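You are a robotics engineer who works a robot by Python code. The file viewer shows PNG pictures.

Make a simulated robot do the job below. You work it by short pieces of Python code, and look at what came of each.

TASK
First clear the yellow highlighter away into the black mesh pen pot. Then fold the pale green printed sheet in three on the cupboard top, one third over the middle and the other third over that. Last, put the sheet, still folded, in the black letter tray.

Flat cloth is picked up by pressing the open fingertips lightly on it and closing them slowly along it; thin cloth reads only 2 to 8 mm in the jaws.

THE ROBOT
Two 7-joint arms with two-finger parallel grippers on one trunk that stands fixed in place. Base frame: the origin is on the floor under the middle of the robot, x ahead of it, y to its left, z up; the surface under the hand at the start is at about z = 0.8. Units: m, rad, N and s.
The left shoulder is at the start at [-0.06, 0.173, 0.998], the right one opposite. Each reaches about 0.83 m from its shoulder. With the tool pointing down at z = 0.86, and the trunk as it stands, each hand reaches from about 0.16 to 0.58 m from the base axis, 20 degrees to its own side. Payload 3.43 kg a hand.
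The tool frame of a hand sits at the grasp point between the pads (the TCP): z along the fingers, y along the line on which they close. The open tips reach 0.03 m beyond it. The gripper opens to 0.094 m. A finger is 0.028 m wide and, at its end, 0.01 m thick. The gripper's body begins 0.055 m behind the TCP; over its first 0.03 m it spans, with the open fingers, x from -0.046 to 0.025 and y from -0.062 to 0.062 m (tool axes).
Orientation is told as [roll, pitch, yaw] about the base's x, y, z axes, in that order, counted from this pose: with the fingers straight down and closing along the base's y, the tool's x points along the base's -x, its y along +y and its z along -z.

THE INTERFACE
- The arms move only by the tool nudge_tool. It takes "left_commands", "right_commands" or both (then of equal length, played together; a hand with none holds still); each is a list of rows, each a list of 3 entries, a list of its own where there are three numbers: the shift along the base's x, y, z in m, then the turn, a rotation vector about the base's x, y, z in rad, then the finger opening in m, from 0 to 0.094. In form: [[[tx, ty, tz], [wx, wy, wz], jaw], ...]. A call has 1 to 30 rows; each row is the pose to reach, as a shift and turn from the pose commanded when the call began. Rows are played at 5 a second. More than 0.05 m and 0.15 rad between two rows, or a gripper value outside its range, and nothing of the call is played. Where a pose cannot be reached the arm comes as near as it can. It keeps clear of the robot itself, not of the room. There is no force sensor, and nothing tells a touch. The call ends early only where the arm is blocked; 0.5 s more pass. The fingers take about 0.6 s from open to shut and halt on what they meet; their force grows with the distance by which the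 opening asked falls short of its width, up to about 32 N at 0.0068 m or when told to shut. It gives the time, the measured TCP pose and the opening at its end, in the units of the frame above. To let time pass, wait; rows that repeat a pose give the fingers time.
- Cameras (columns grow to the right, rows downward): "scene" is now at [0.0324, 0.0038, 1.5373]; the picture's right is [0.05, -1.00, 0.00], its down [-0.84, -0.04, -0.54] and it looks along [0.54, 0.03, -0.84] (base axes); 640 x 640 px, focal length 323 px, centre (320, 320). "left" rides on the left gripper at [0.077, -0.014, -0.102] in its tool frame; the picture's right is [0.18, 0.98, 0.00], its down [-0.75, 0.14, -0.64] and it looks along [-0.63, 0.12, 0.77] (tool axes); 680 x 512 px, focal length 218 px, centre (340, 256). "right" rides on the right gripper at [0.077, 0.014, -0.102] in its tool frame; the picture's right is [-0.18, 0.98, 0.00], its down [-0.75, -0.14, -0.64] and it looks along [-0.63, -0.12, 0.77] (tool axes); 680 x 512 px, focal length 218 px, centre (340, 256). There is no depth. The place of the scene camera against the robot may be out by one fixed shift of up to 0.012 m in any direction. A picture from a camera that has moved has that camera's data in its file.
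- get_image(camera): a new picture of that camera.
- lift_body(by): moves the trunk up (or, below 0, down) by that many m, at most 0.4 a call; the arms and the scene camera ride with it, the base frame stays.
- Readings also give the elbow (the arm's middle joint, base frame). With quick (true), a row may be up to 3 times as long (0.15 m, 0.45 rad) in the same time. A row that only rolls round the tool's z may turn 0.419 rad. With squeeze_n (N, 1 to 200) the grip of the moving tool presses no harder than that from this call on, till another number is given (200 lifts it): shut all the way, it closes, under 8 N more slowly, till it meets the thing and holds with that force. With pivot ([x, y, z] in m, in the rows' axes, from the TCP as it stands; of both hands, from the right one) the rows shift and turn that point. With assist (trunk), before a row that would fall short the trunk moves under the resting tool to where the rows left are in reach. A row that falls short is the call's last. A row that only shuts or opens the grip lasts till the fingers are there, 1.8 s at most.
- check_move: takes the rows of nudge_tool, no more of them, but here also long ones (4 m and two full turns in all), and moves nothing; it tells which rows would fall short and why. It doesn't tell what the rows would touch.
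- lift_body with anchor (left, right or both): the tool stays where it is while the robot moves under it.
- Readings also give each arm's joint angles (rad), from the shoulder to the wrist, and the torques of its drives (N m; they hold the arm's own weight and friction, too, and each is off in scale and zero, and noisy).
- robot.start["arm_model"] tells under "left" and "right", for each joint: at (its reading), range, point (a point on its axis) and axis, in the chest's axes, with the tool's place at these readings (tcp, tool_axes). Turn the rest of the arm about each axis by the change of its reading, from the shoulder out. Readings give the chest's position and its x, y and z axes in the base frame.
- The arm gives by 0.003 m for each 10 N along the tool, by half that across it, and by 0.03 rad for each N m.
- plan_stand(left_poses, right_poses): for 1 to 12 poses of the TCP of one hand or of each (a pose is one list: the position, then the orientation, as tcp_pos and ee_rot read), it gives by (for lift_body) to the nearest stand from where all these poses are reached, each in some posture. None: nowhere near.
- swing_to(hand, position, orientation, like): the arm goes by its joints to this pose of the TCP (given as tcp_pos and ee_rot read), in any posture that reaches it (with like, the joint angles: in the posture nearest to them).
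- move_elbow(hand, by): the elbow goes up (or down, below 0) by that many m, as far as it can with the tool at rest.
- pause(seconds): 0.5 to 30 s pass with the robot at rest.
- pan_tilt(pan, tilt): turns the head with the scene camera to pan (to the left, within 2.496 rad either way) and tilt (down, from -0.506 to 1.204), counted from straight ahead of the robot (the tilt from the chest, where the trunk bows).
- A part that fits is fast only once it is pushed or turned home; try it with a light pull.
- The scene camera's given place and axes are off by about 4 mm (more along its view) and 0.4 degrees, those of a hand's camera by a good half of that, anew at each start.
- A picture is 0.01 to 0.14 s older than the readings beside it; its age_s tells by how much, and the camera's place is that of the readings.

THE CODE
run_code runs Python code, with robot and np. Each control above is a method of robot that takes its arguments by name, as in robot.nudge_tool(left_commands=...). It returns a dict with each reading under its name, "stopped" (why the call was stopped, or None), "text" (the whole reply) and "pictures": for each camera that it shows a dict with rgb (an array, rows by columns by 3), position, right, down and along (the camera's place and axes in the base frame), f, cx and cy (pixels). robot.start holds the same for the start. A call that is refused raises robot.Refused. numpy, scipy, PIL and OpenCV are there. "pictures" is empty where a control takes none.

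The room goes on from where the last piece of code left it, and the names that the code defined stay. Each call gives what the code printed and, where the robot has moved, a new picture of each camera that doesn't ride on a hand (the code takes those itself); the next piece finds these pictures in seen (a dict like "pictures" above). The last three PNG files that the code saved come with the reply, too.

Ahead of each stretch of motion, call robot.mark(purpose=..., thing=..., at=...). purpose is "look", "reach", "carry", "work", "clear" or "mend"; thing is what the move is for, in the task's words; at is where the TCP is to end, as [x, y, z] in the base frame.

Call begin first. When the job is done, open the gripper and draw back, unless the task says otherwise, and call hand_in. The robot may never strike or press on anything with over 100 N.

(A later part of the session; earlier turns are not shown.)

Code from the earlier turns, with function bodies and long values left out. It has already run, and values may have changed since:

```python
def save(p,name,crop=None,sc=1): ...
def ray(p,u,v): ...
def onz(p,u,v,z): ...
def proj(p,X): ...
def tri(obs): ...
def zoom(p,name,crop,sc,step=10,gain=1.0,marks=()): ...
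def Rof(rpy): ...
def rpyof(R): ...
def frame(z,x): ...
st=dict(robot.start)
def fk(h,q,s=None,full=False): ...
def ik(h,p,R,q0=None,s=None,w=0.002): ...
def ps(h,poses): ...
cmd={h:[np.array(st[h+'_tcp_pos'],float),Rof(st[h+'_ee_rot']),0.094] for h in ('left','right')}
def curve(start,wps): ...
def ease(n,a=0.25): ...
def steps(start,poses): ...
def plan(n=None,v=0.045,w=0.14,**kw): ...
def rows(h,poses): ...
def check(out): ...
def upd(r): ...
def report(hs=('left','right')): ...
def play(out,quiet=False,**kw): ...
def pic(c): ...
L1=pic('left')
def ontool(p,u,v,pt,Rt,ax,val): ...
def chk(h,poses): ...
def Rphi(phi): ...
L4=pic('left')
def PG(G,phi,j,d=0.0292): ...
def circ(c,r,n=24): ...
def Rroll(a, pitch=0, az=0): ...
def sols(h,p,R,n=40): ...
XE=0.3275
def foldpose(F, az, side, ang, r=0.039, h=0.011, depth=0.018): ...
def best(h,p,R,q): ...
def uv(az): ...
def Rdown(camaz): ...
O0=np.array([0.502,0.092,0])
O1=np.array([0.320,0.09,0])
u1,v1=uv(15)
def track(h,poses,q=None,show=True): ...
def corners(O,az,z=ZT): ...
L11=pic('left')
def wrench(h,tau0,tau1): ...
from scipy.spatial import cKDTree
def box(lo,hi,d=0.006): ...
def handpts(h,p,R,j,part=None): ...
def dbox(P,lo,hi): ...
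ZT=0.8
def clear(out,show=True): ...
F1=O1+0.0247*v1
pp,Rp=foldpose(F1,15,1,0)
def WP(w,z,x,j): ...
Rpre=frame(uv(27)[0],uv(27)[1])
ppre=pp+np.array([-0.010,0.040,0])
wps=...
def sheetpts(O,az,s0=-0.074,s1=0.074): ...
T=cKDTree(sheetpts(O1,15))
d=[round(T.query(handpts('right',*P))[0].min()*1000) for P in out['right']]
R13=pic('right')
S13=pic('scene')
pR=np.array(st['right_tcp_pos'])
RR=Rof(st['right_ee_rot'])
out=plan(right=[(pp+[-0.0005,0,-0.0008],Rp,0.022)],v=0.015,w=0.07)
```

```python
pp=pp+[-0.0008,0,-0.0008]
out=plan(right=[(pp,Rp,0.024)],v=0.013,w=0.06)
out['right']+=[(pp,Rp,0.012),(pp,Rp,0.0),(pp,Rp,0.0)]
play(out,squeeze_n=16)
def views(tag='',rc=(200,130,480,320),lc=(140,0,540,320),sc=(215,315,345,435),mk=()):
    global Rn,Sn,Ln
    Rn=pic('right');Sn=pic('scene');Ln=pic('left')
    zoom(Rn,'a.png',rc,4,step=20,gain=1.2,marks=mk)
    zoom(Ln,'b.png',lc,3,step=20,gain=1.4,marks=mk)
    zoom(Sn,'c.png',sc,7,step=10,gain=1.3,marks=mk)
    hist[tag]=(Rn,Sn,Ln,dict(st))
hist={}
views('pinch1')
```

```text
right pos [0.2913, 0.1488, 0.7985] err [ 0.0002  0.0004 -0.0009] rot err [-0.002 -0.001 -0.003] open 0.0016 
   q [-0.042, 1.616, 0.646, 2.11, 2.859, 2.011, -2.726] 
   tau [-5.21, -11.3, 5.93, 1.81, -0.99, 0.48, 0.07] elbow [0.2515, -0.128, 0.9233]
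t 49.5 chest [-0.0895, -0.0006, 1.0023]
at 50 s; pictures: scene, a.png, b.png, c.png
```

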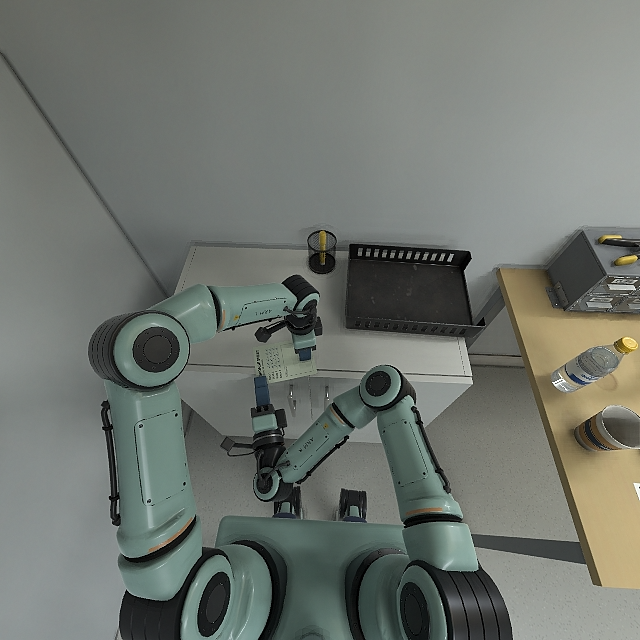

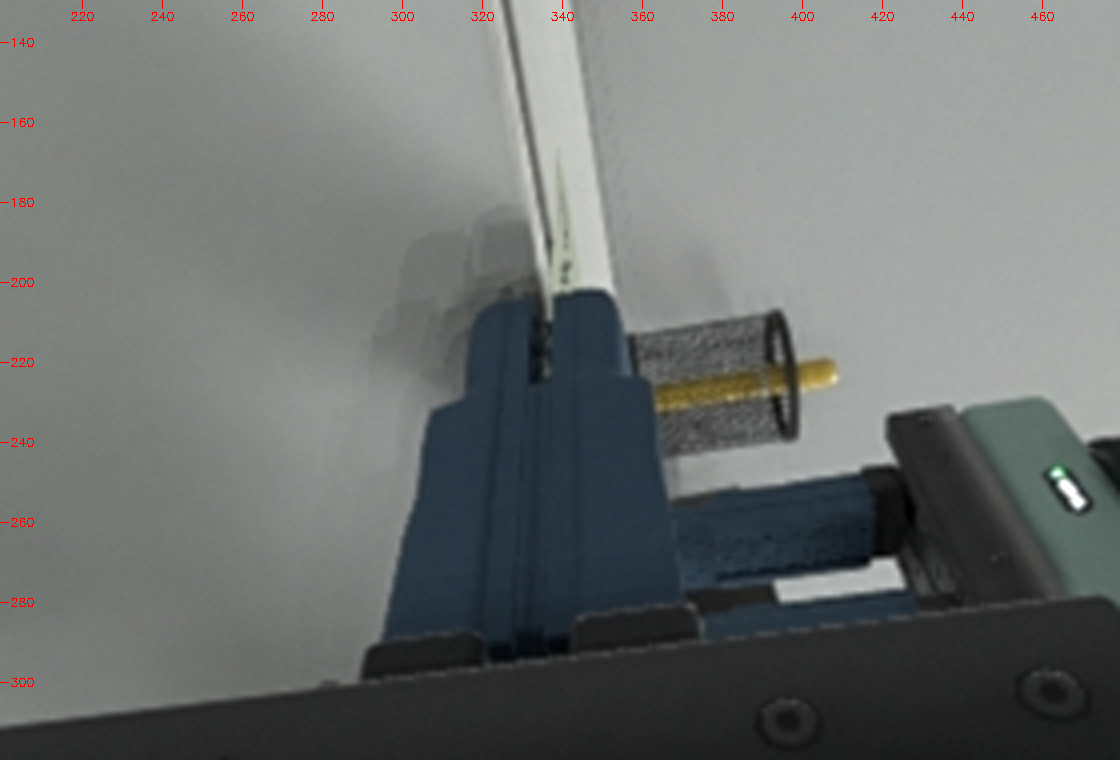

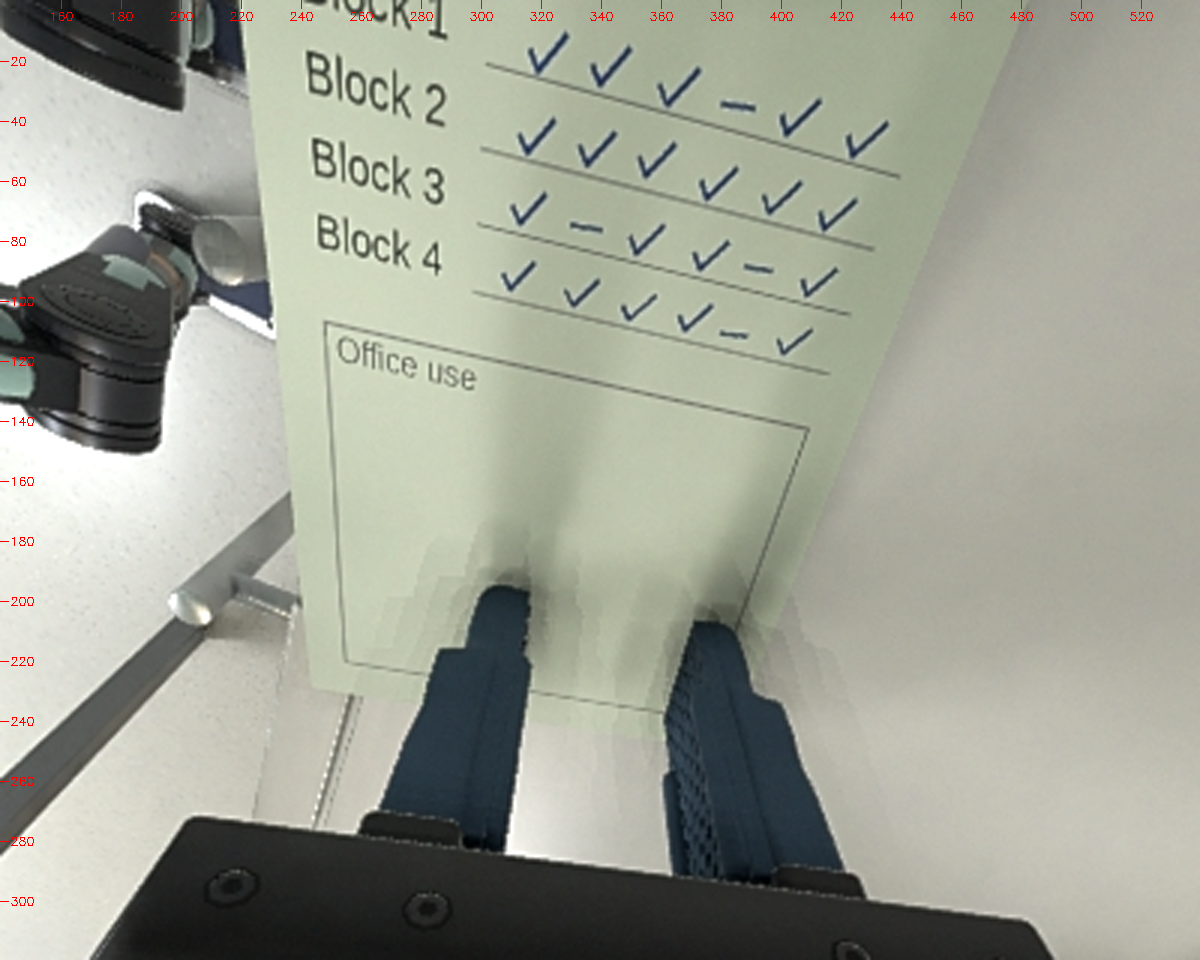

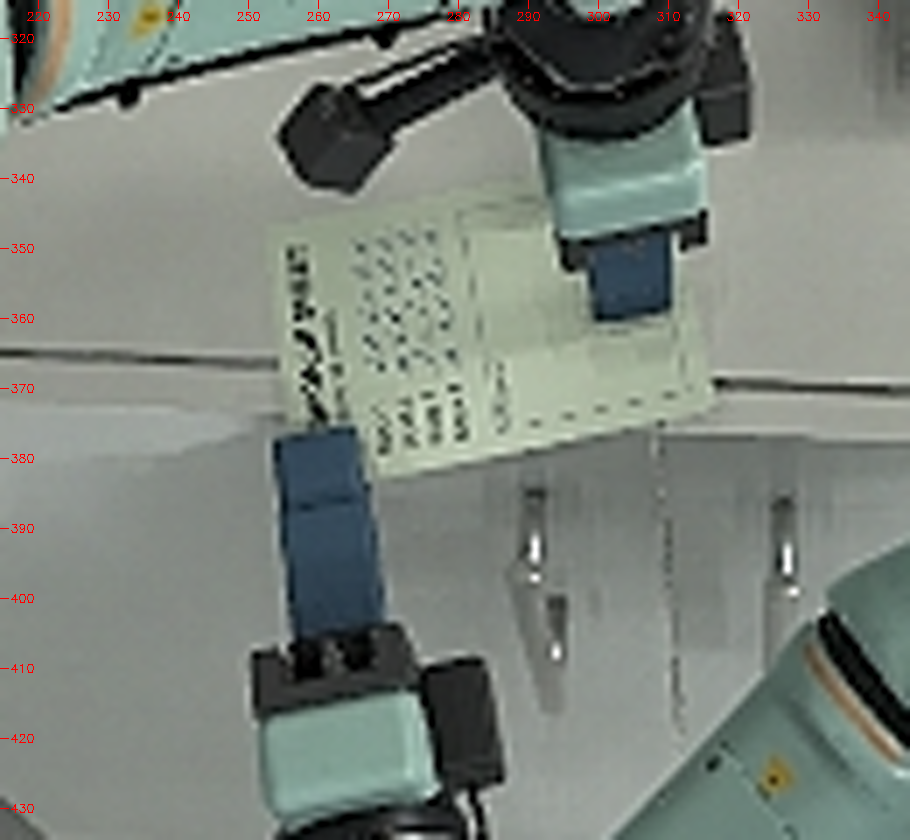

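```python
def arcpose(F,az,side,ang,La,r,depth,z0=0.8005,j=0.0):
    u,v=uv(az);a=np.radians(max(ang,1e-3));rho=La/a
    s=-La/2+rho*np.sin(a)+(r-La/2)*np.cos(a);h=rho*(1-np.cos(a))+(r-La/2)*np.sin(a)
    d=side*v*np.cos(a)+np.array([0,0,np.sin(a)])
    return (np.array([F[0],F[1],z0])+side*s*v+[0,0,h]+(depth-0.03)*u,frame(u,d),j)
d_=cmd['right'][0]-F1;r1=d_@v1;dep1=d_@u1+0.03;print(r1,dep1)
angs=[3,9,16,24,32,40,48,56,64,72,80,88,95,100]
out={'right':[arcpose(F1,15,1,a,0.044,r1,dep1) for a in angs]}
print(steps(cmd['right'],out['right']));check(out);clear(out)
robot.mark(purpose='work',thing='pale green printed sheet',at=list(map(float,arcpose(F1,15,1,180,0.017,r1,dep1)[0])))
play(out)
views('up1',rc=(160,90,520,330))
```

```text
0.03920705523608202 0.017227259338968716
(np.float64(0.0054516610431918225), 0.1396263401595464)
14 rows: every row is in reach
clear mm hands [84, 82, 80, 79, 77, 72, 67, 63, 60, 57, 55, 49, 44, 41] 
 cupboard [4, 4, 4, 5, 7, 11, 14, 18, 21, 25, 28, 31, 32, 32] tray 0.194 handles 0.044
right pos [0.3029, 0.1098, 0.8464] err [ 0.0016 -0.0006 -0.0006] rot err [-0.002 -0.004 -0.001] open 0.0016 
   q [0.473, 1.957, 1.002, 2.288, 2.442, 1.684, -1.649] 
   tau [-4.3, -6.39, 5.41, 4.1, -1.2, -0.1, -0.01] elbow [0.185, -0.2253, 0.7942]
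t 52.9 chest [-0.0899, -0.0, 1.0029]
at 53 s; pictures: scene, a.png, b.png, c.png
```

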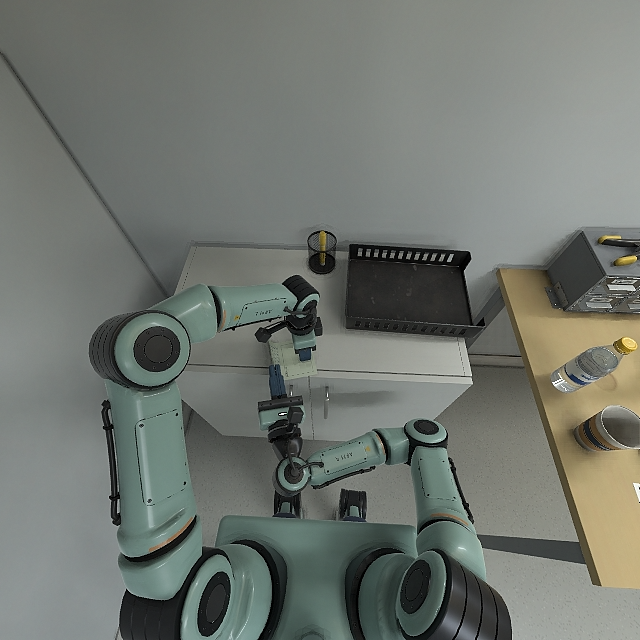

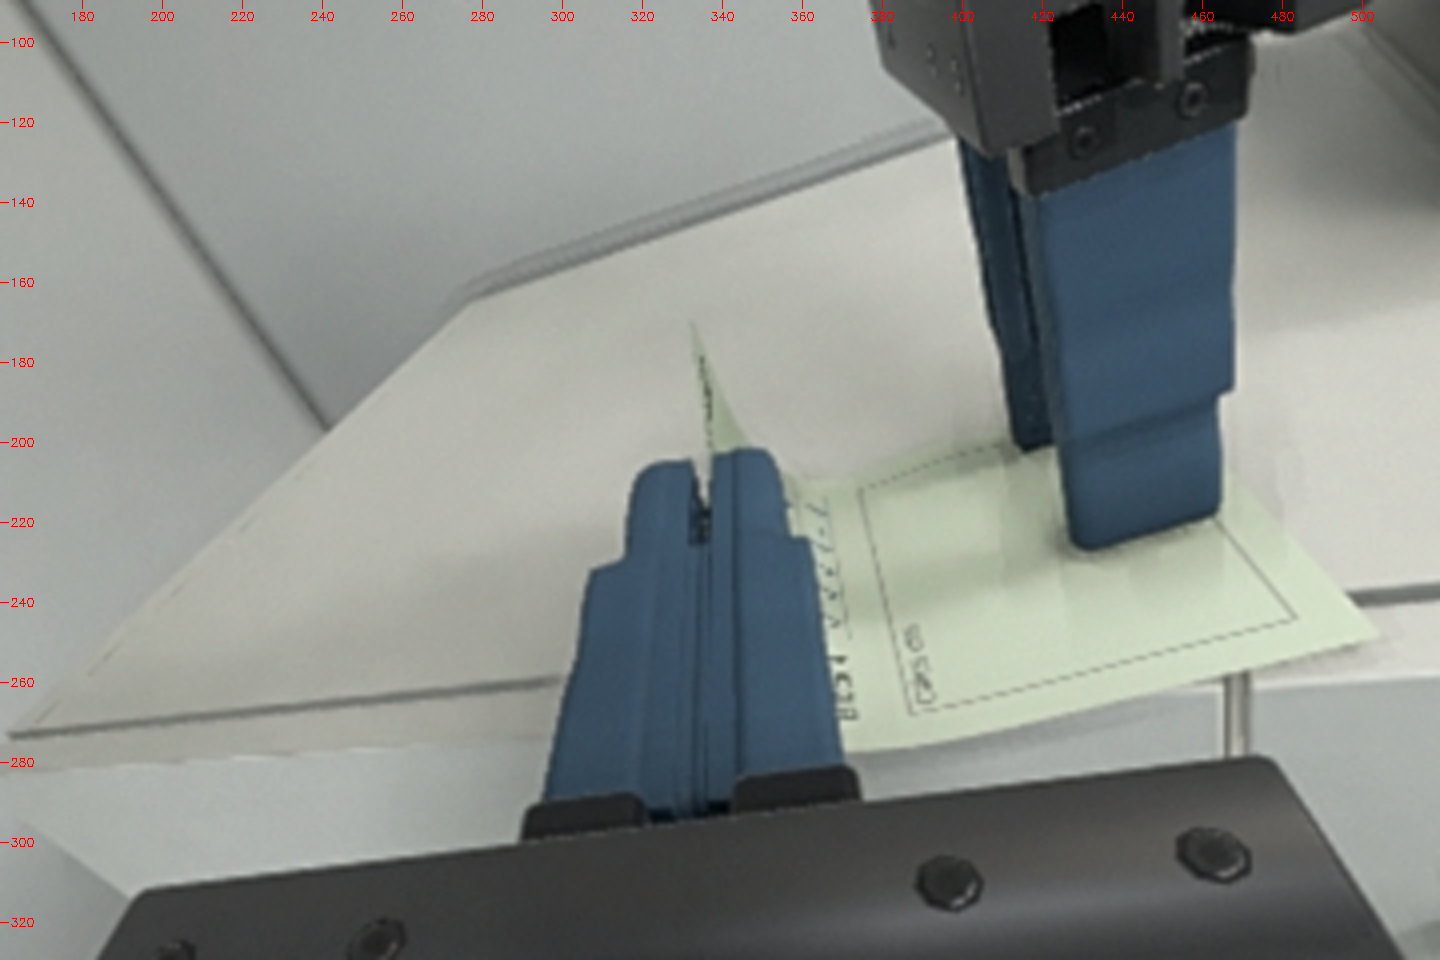

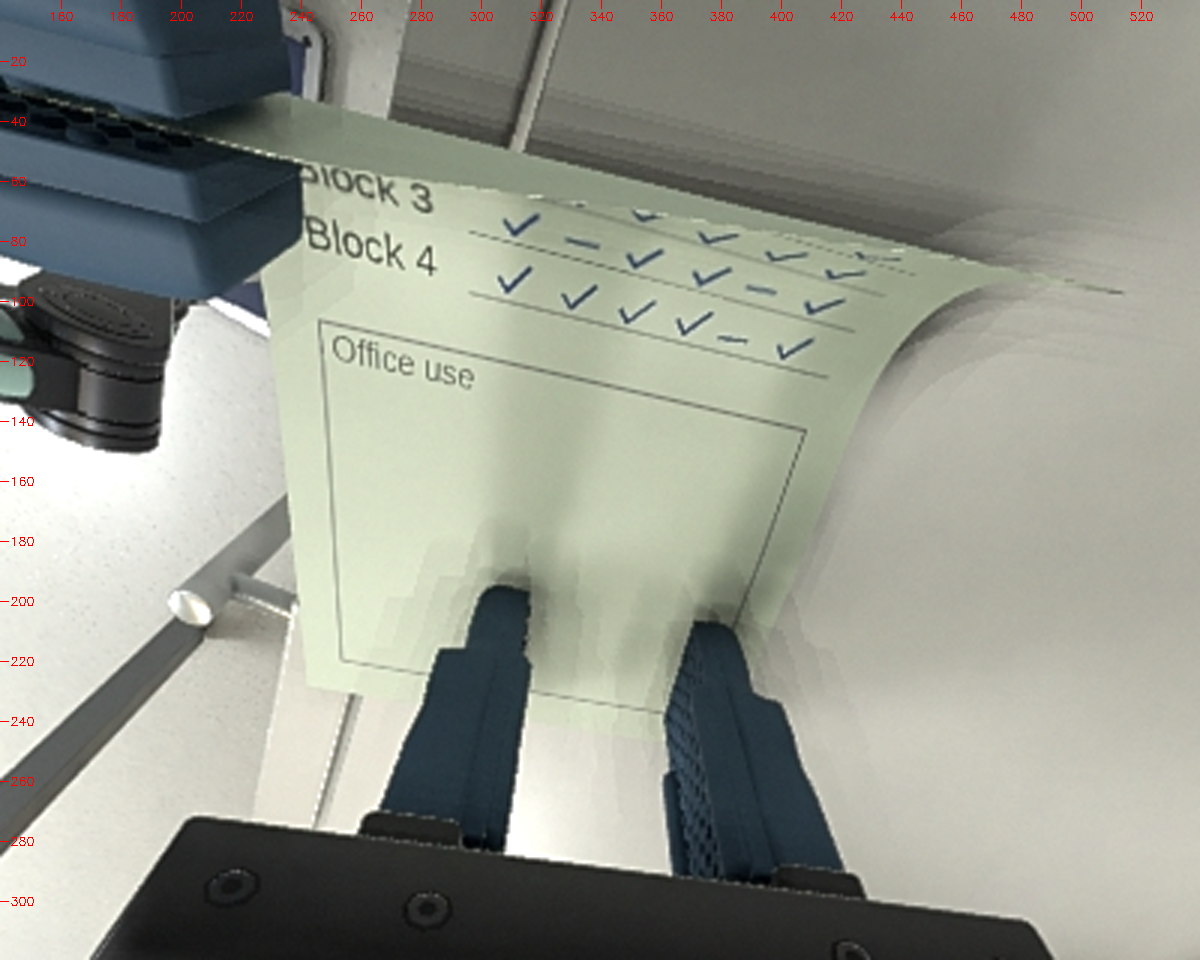

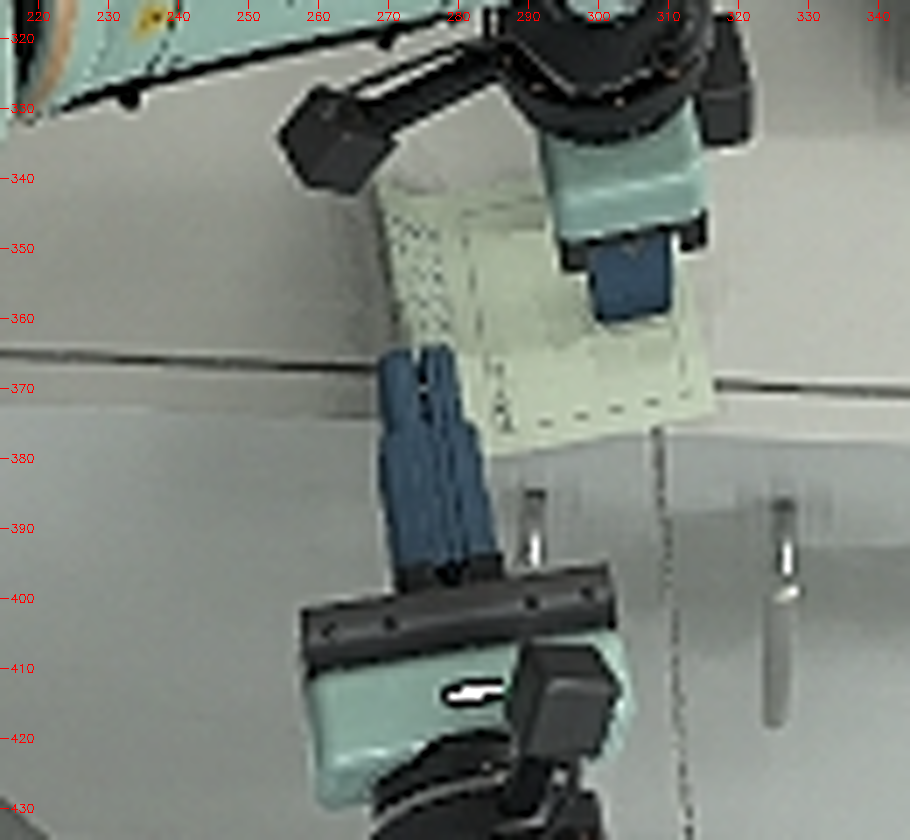

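```python
seq=[(105,.044),(112,.044),(120,.044),(128,.043),(136,.042),(144,.04),(152,.038),(160,.035),(167,.032),(173,.028),(177,.024),(179.5,.021),(180,.0195)]
out={'right':[arcpose(F1,15,1,a,La,r1,dep1) for a,La in seq]}
print(steps(cmd['right'],out['right']),out['right'][-1][0]);check(out);clear(out)
play(out)
views('over1',rc=(160,110,520,330))
```

```text
(np.float64(0.005874697645793263), 0.13962634015954659) [0.31141718 0.07268143 0.81291409]
13 rows: every row is in reach
clear mm hands [40, 38, 36, 31, 27, 23, 20, 18, 17, 17, 17, 16, 16] 
 cupboard [31, 31, 30, 28, 25, 23, 20, 18, 15, 9, 7, 4, 3] tray 0.158 handles 0.038
right pos [0.3125, 0.0725, 0.8131] err [ 0.0011 -0.0002  0.0002] rot err [-0.003 -0.005 -0.003] open 0.0016 
   q [0.595, 1.857, 0.883, 2.3, 2.412, 1.62, -0.115] 
   tau [-4.48, -7.5, 5.26, 4.01, -1.05, 0.04, 0.06] elbow [0.1809, -0.2733, 0.8015]
t 55.9 chest [-0.0906, -0.0009, 1.0018]
at 56 s; pictures: scene, a.png, b.png, c.png
```

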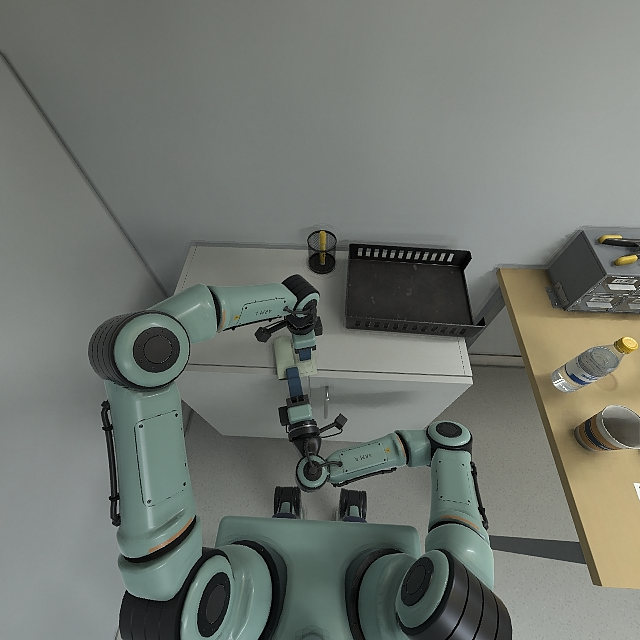

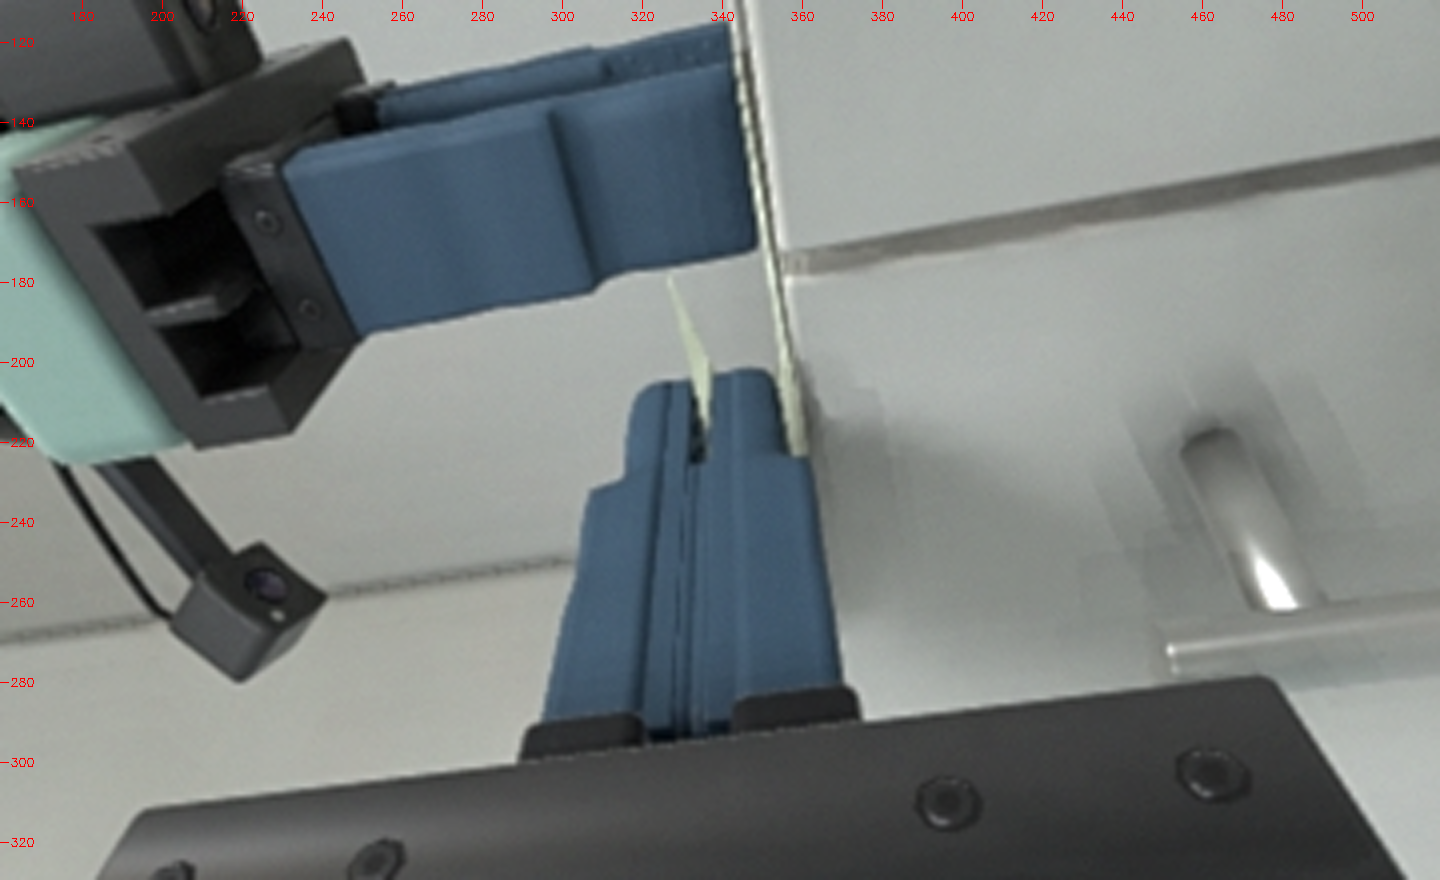

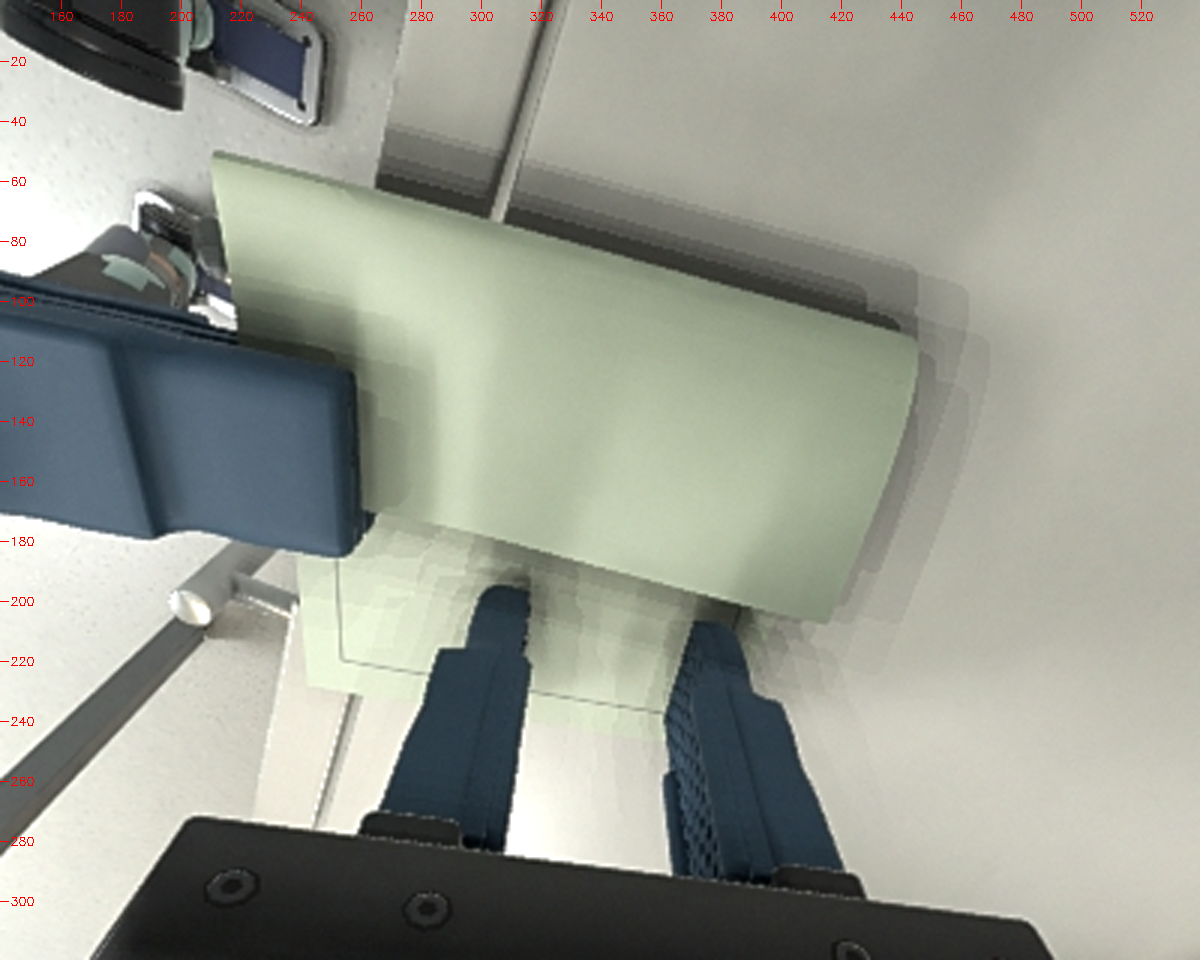

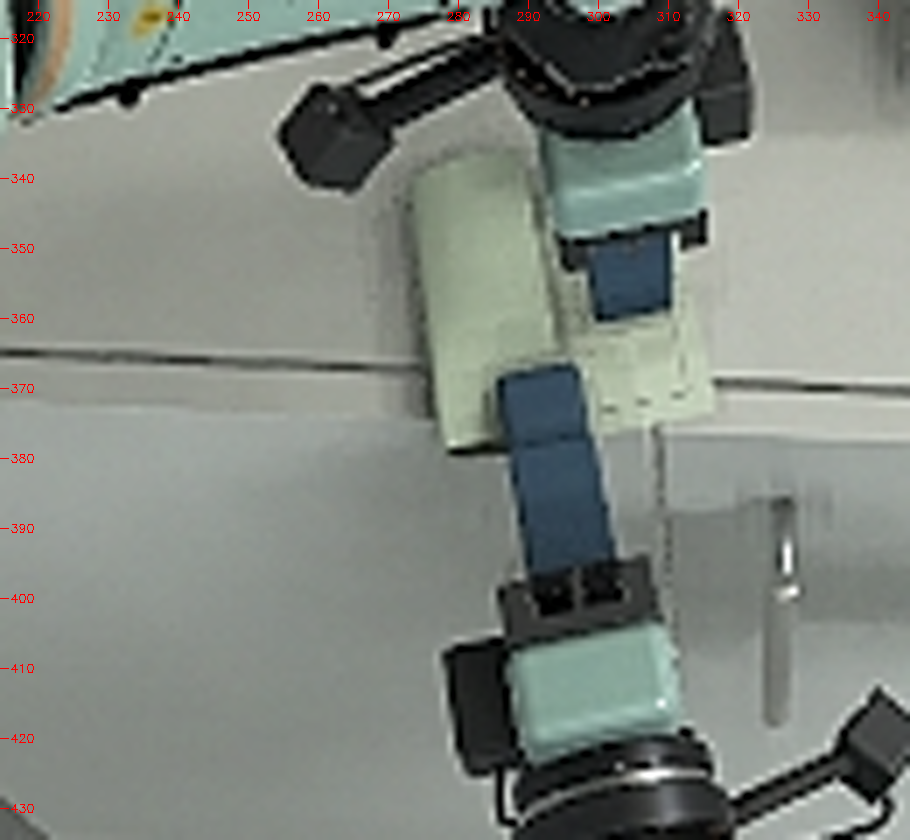

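```python
def stc(X,O=None,az=15):
    O=O1 if O is None else O;u,v=uv(az);d=np.array(X)-np.array([O[0],O[1],0]);return (np.array([d@v,d@u,X[2]-ZT])*1000).round(1)
X,e=tri([(Ln,415.5,207),(Rn,326.5,178)]);print('far corner',stc(X),e)
print('edge near',stc(onz(Ln,265,171.5,0.813)),'far',stc(onz(Ln,415.5,207,0.813)),stc(onz(Ln,415.5,207,0.816)))
print('right front corner',stc(onz(Ln,242,228.5,0.8005)),'right edge',stc(onz(Ln,340,242,0.8005)))
print('loop silhouette',stc(onz(Ln,211,50,0.808)),stc(onz(Ln,445,113,0.808)))
Ru,Su,Lu,_=hist['up1']
print('box',[stc(onz(Lu,*p,0.8005)) for p in ((246,106.5),(408.3,143),(253.3,220))])
print('L11',[stc(onz(L11,*p,0.8005),O0,-92.6) for p in ((247.6,106.5),(409.3,143),(254.5,220),(243,229))])
print('L4 far corner',stc(onz(L4,266,161.5,0.8005),O0,-92.6),'L1',stc(onz(L1,165,63.5,0.8005),O0,-92.6))
print('door edge',onz(Ln,273.5,3,0.8),onz(Ln,265.5,60,0.8),onz(Ln,225,268,0.8))
zoom(Ln,'a.png',(220,150,440,270),6,step=10,gain=1.3)
```

```text
far corner [-18.6 100.6  27.6] [array([-0. , -5.1]), array([-1.7, -2.2])]
edge near [-23.   19.9  13. ] far [-27.7 108.7  13. ] [-26.4 107.3  16. ]
right front corner [-72.3  -0.9   0.5] right edge [-71.   70.5   0.5]
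loop silhouette [21.9 -2.   8. ] [ 19.7 104.8   8. ]
box [array([3.2, 8.1, 0.5]), array([ 2.7, 94.8,  0.5]), array([-63.6,   7.5,   0.5])]
L11 [array([3.7, 9.2, 0.5]), array([ 2.7, 95.6,  0.5]), array([-62.7,   8.4,   0.5]), array([-71.8,  -0.2,   0.5])]
L4 far corner [74.9 -0.7  0.5] L1 [72.7 -2.1  0.5]
door edge [0.33050249 0.13518107 0.8       ] [0.33164432 0.11676005 0.8       ] [ 0.33177554 -0.0265807   0.8       ]
at 56 s; pictures: a.png
```

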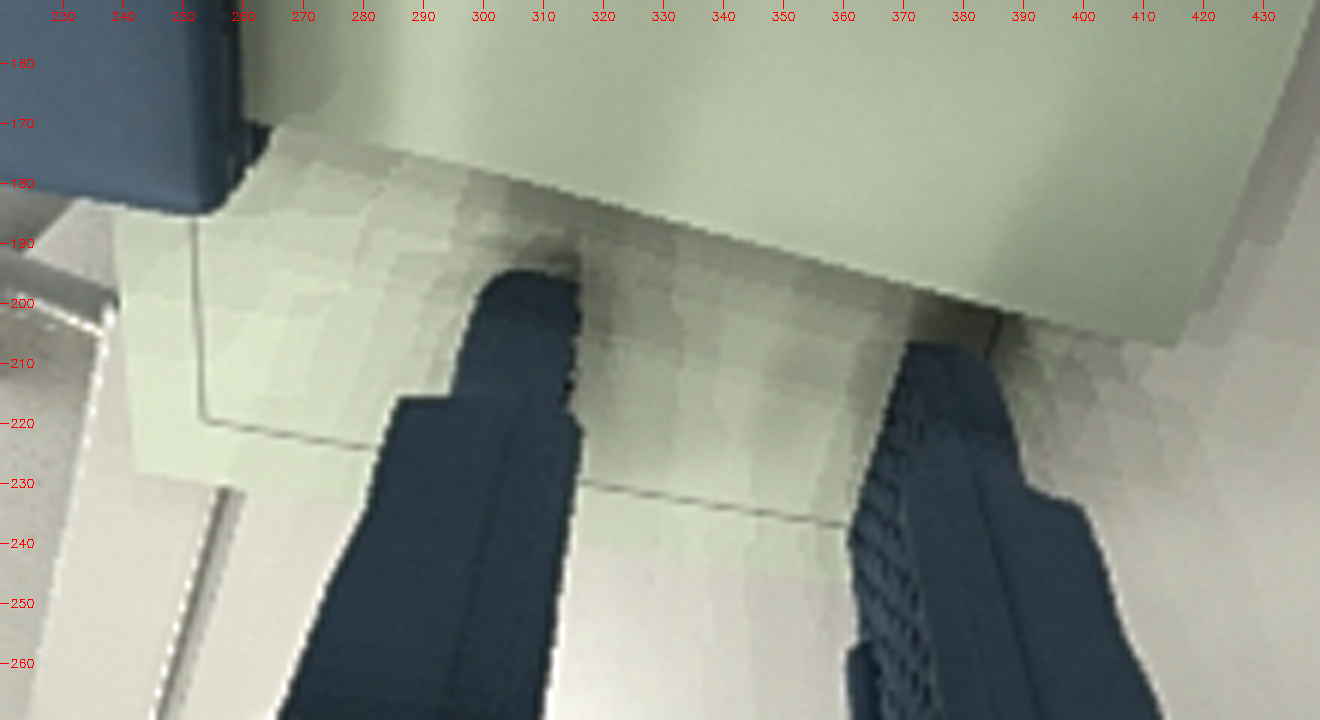

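```python
p,R,_=cmd['right'];tau0=st['right_joint torques']
pa=p+0.003*v1;pb=pa.copy();pb[2]=0.8102
play({'right':[(p+0.002*v1,R,0),(pa+[0,0,-0.001],R,0),(pb,R,0)]})
print(wrench('right',tau0,st['right_joint torques']))
views('pin1',rc=(260,150,420,270))
```

```text
right pos [0.312, 0.0758, 0.8118] err [0.0014 0.0002 0.0016] rot err [-0.006 -0.008 -0.002] open 0.0016 
   q [0.588, 1.864, 0.881, 2.292, 2.407, 1.623, -0.117] 
   tau [-4.32, -5.9, 4.3, 3.44, -0.44, -0.22, 0.12] elbow [0.1835, -0.2693, 0.8003]
t 56.6 chest [-0.0906, -0.001, 1.0018]
[ 0.1825642  -1.52052292  3.33292623]
at 57 s; pictures: scene, a.png, b.png, c.png
```

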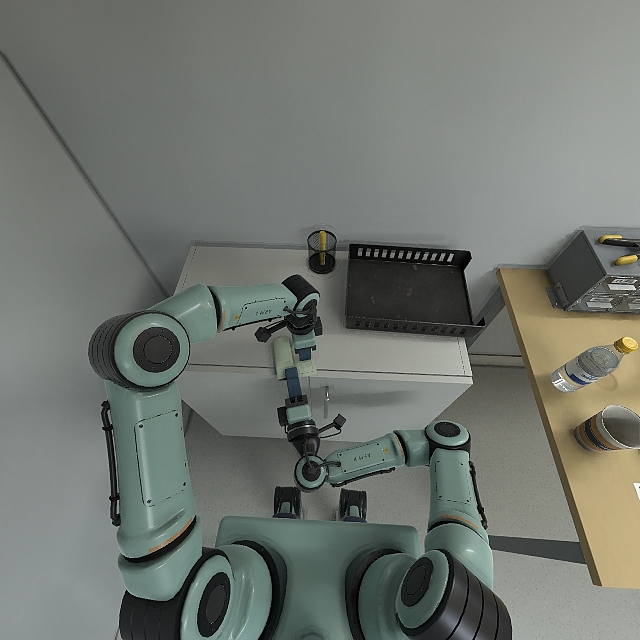

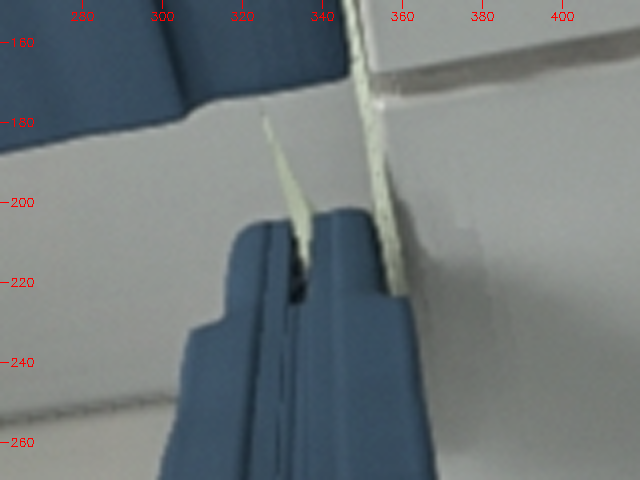

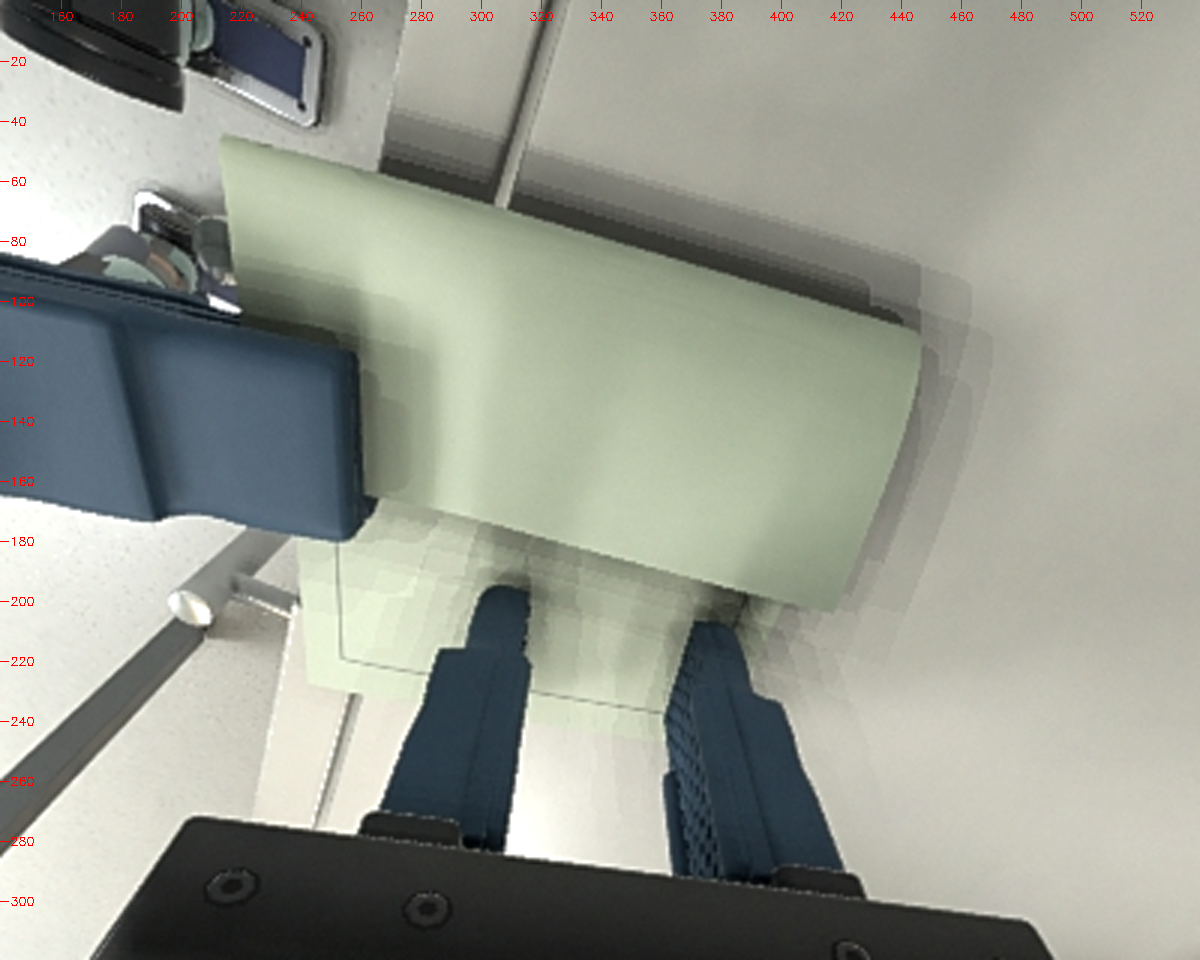

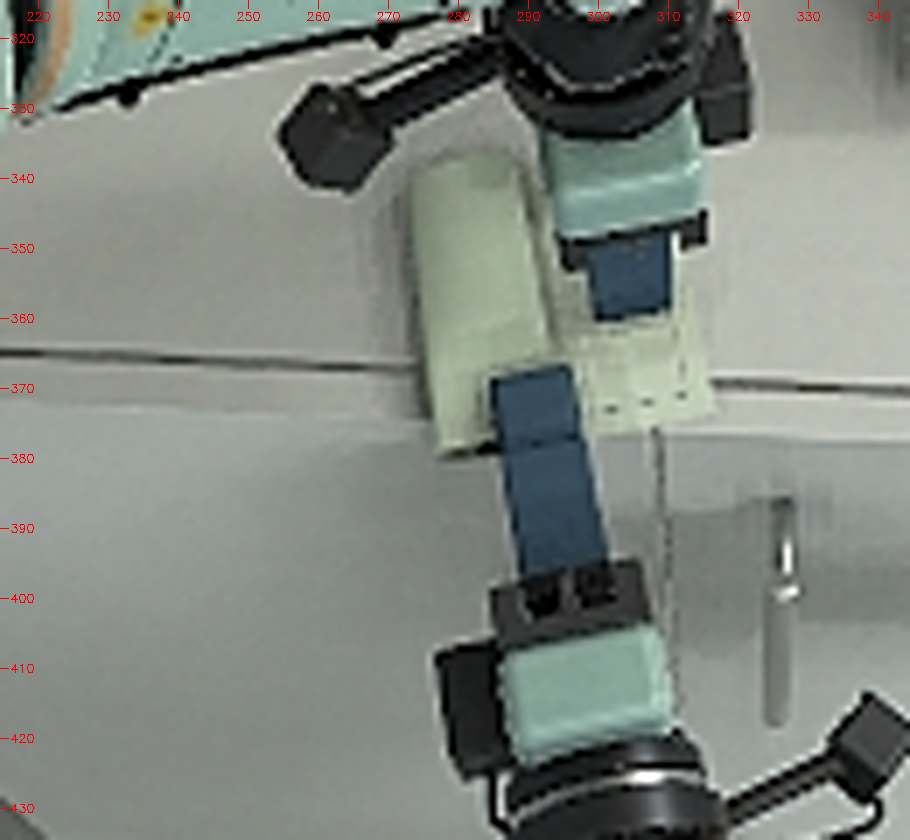

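```python
def LP(s,t,z,j,O=None,az=15,R=None):
    O=O1 if O is None else O;u,v=uv(az)
    return (np.array([O[0],O[1],z])+s*v+t*u,Rdown(90+az) if R is None else R,j)
p,R,_=cmd['right'];pb=p+[0,0,-0.0015]
play({'right':[(pb,R,0)]},quiet=True)
zc0=0.8302   # commanded TCP z at which the tips meet the bare top
wps=[LP(-0.052,0.067,zc0+0.018,0.036),LP(-0.035,0.067,zc0+0.036,0.036),LP(0.005,0.067,zc0+0.036,0.036),LP(0.024,0.067,zc0+0.024,0.036),LP(0.028,0.067,zc0+0.014,0.036),LP(0.031,0.067,zc0+0.008,0.036)]
out=plan(left=wps,v=0.014);check(out);clear(out)
robot.mark(purpose='work',thing='pale green printed sheet',at=list(map(float,LP(0.034,0.067,0.832,0)[0])))
play(out);report(['right'])
views('press1a',rc=(260,130,420,290),lc=(160,100,520,340))
```

```text
14 rows: every row is in reach
clear mm hands [20, 24, 25, 25, 28, 28, 28, 28, 27, 24, 24, 25, 24, 24] 
 cupboard [3, 10, 19, 31, 36, 36, 36, 36, 34, 26, 18, 12, 9, 8] tray 0.07 handles 0.092
left pos [0.3778, 0.1364, 0.8386] err [ 0.0011 -0.0009  0.0004] rot err [ 0.003 -0.003  0.001] open 0.0347 
   q [0.094, 0.527, 0.342, 1.805, 2.417, -0.888, 2.489] 
   tau [-5.13, -13.98, 3.66, -4.78, -0.08, -0.09, -0.1] elbow [0.1662, 0.2703, 1.2105]
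t 60.0 chest [-0.0906, -0.001, 1.0018]
right pos [0.3117, 0.0758, 0.812] err [0.0011 0.0002 0.0033] rot err [ 0.001 -0.009 -0.002] open 0.0016 
   q [0.586, 1.869, 0.88, 2.288, 2.4, 1.623, -0.11] 
   tau [-3.19, -5.43, 2.85, 2.57, 0.82, -0.08, 0.12] elbow [0.1807, -0.271, 0.8004]
t 60.0 chest [-0.0906, -0.001, 1.0018]
at 60 s; pictures: scene, a.png, b.png, c.png
```

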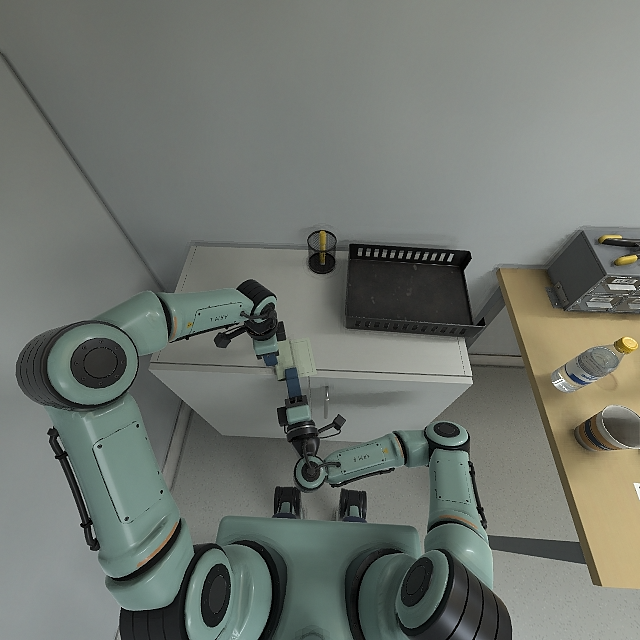

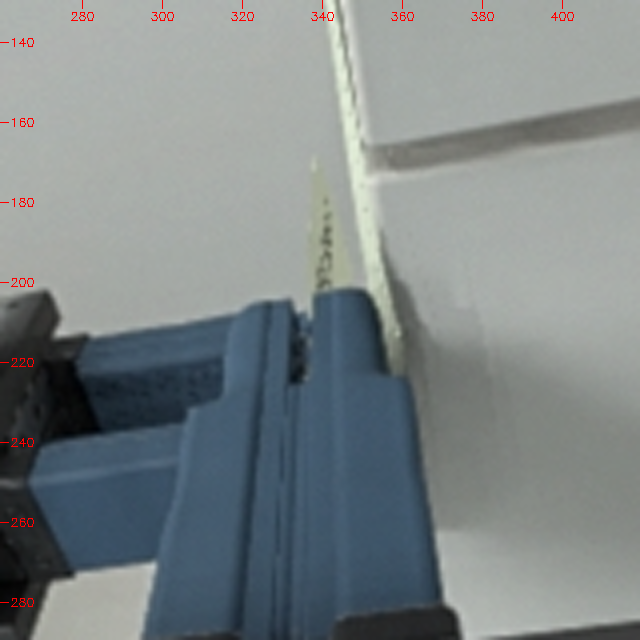

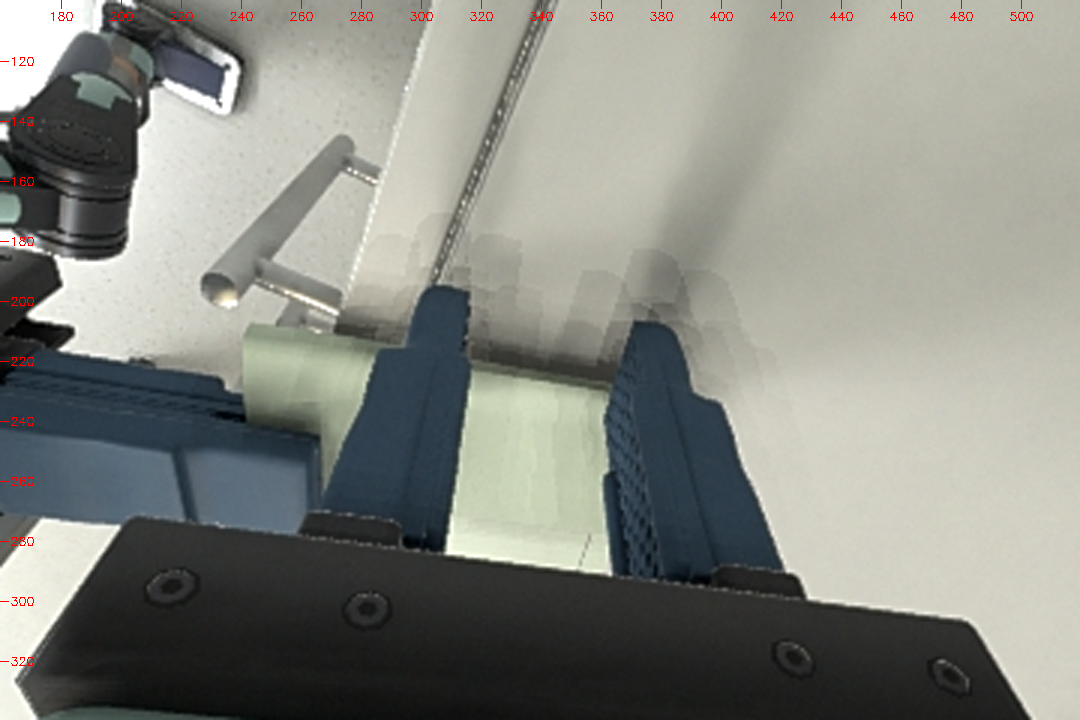

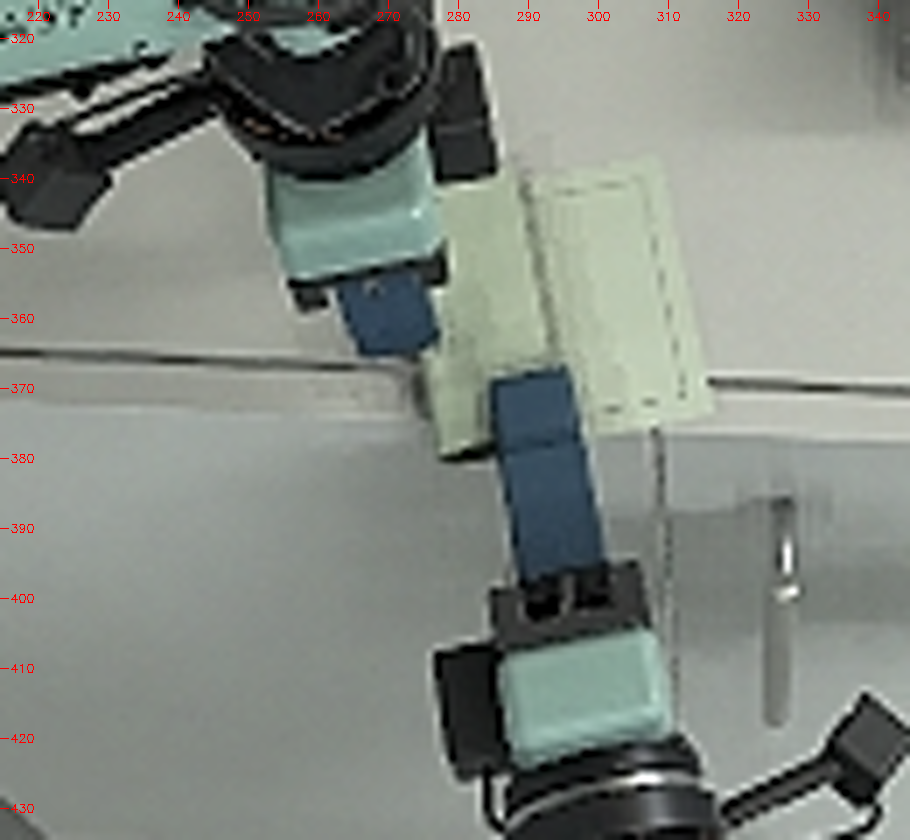

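```python
print('loop',stc(onz(Ln,241,207.7,0.804)),stc(onz(Ln,318,221,0.8035)),stc(onz(Ln,361,229,0.8035)))
tau0=st['left_joint torques']
wps=[LP(0.0322,0.067,zc0+0.005,0.036),LP(0.033,0.067,zc0+0.003,0.036),LP(0.0333,0.067,zc0+0.001,0.036),LP(0.0333,0.067,zc0-0.001,0.036),LP(0.0333,0.067,zc0-0.003,0.036)]
play({'left':wps});report(['right'])
print(wrench('left',tau0,st['left_joint torques']))
views('press1b',rc=(260,130,420,290),lc=(220,170,420,310))
```

```text
loop [26.4 -1.8  4. ] [25.3 51.5  3.5] [24.4 83.7  3.5]
left pos [0.3764, 0.138, 0.8307] err [ 0.0003 -0.0015  0.0035] rot err [-0.005 -0.     0.002] open 0.0347 
   q [0.103, 0.539, 0.337, 1.81, 2.412, -0.869, 2.487] 
   tau [-3.6, -11.27, 2.1, -2.56, -0.38, -0.06, -0.03] elbow [0.1696, 0.2697, 1.2064]
t 61.4 chest [-0.0909, -0.001, 1.0019]
right pos [0.3115, 0.0763, 0.8119] err [0.0009 0.0007 0.0032] rot err [-0.    -0.007  0.   ] open 0.0016 
   q [0.586, 1.868, 0.88, 2.288, 2.402, 1.621, -0.11] 
   tau [-2.55, -5.5, 2.88, 2.56, 0.64, 0.3, 0.16] elbow [0.1807, -0.271, 0.8004]
t 61.4 chest [-0.0909, -0.001, 1.0019]
[ 1.44075134 -0.85372199  6.83392593]
at 62 s; pictures: scene, a.png, b.png, c.png
```

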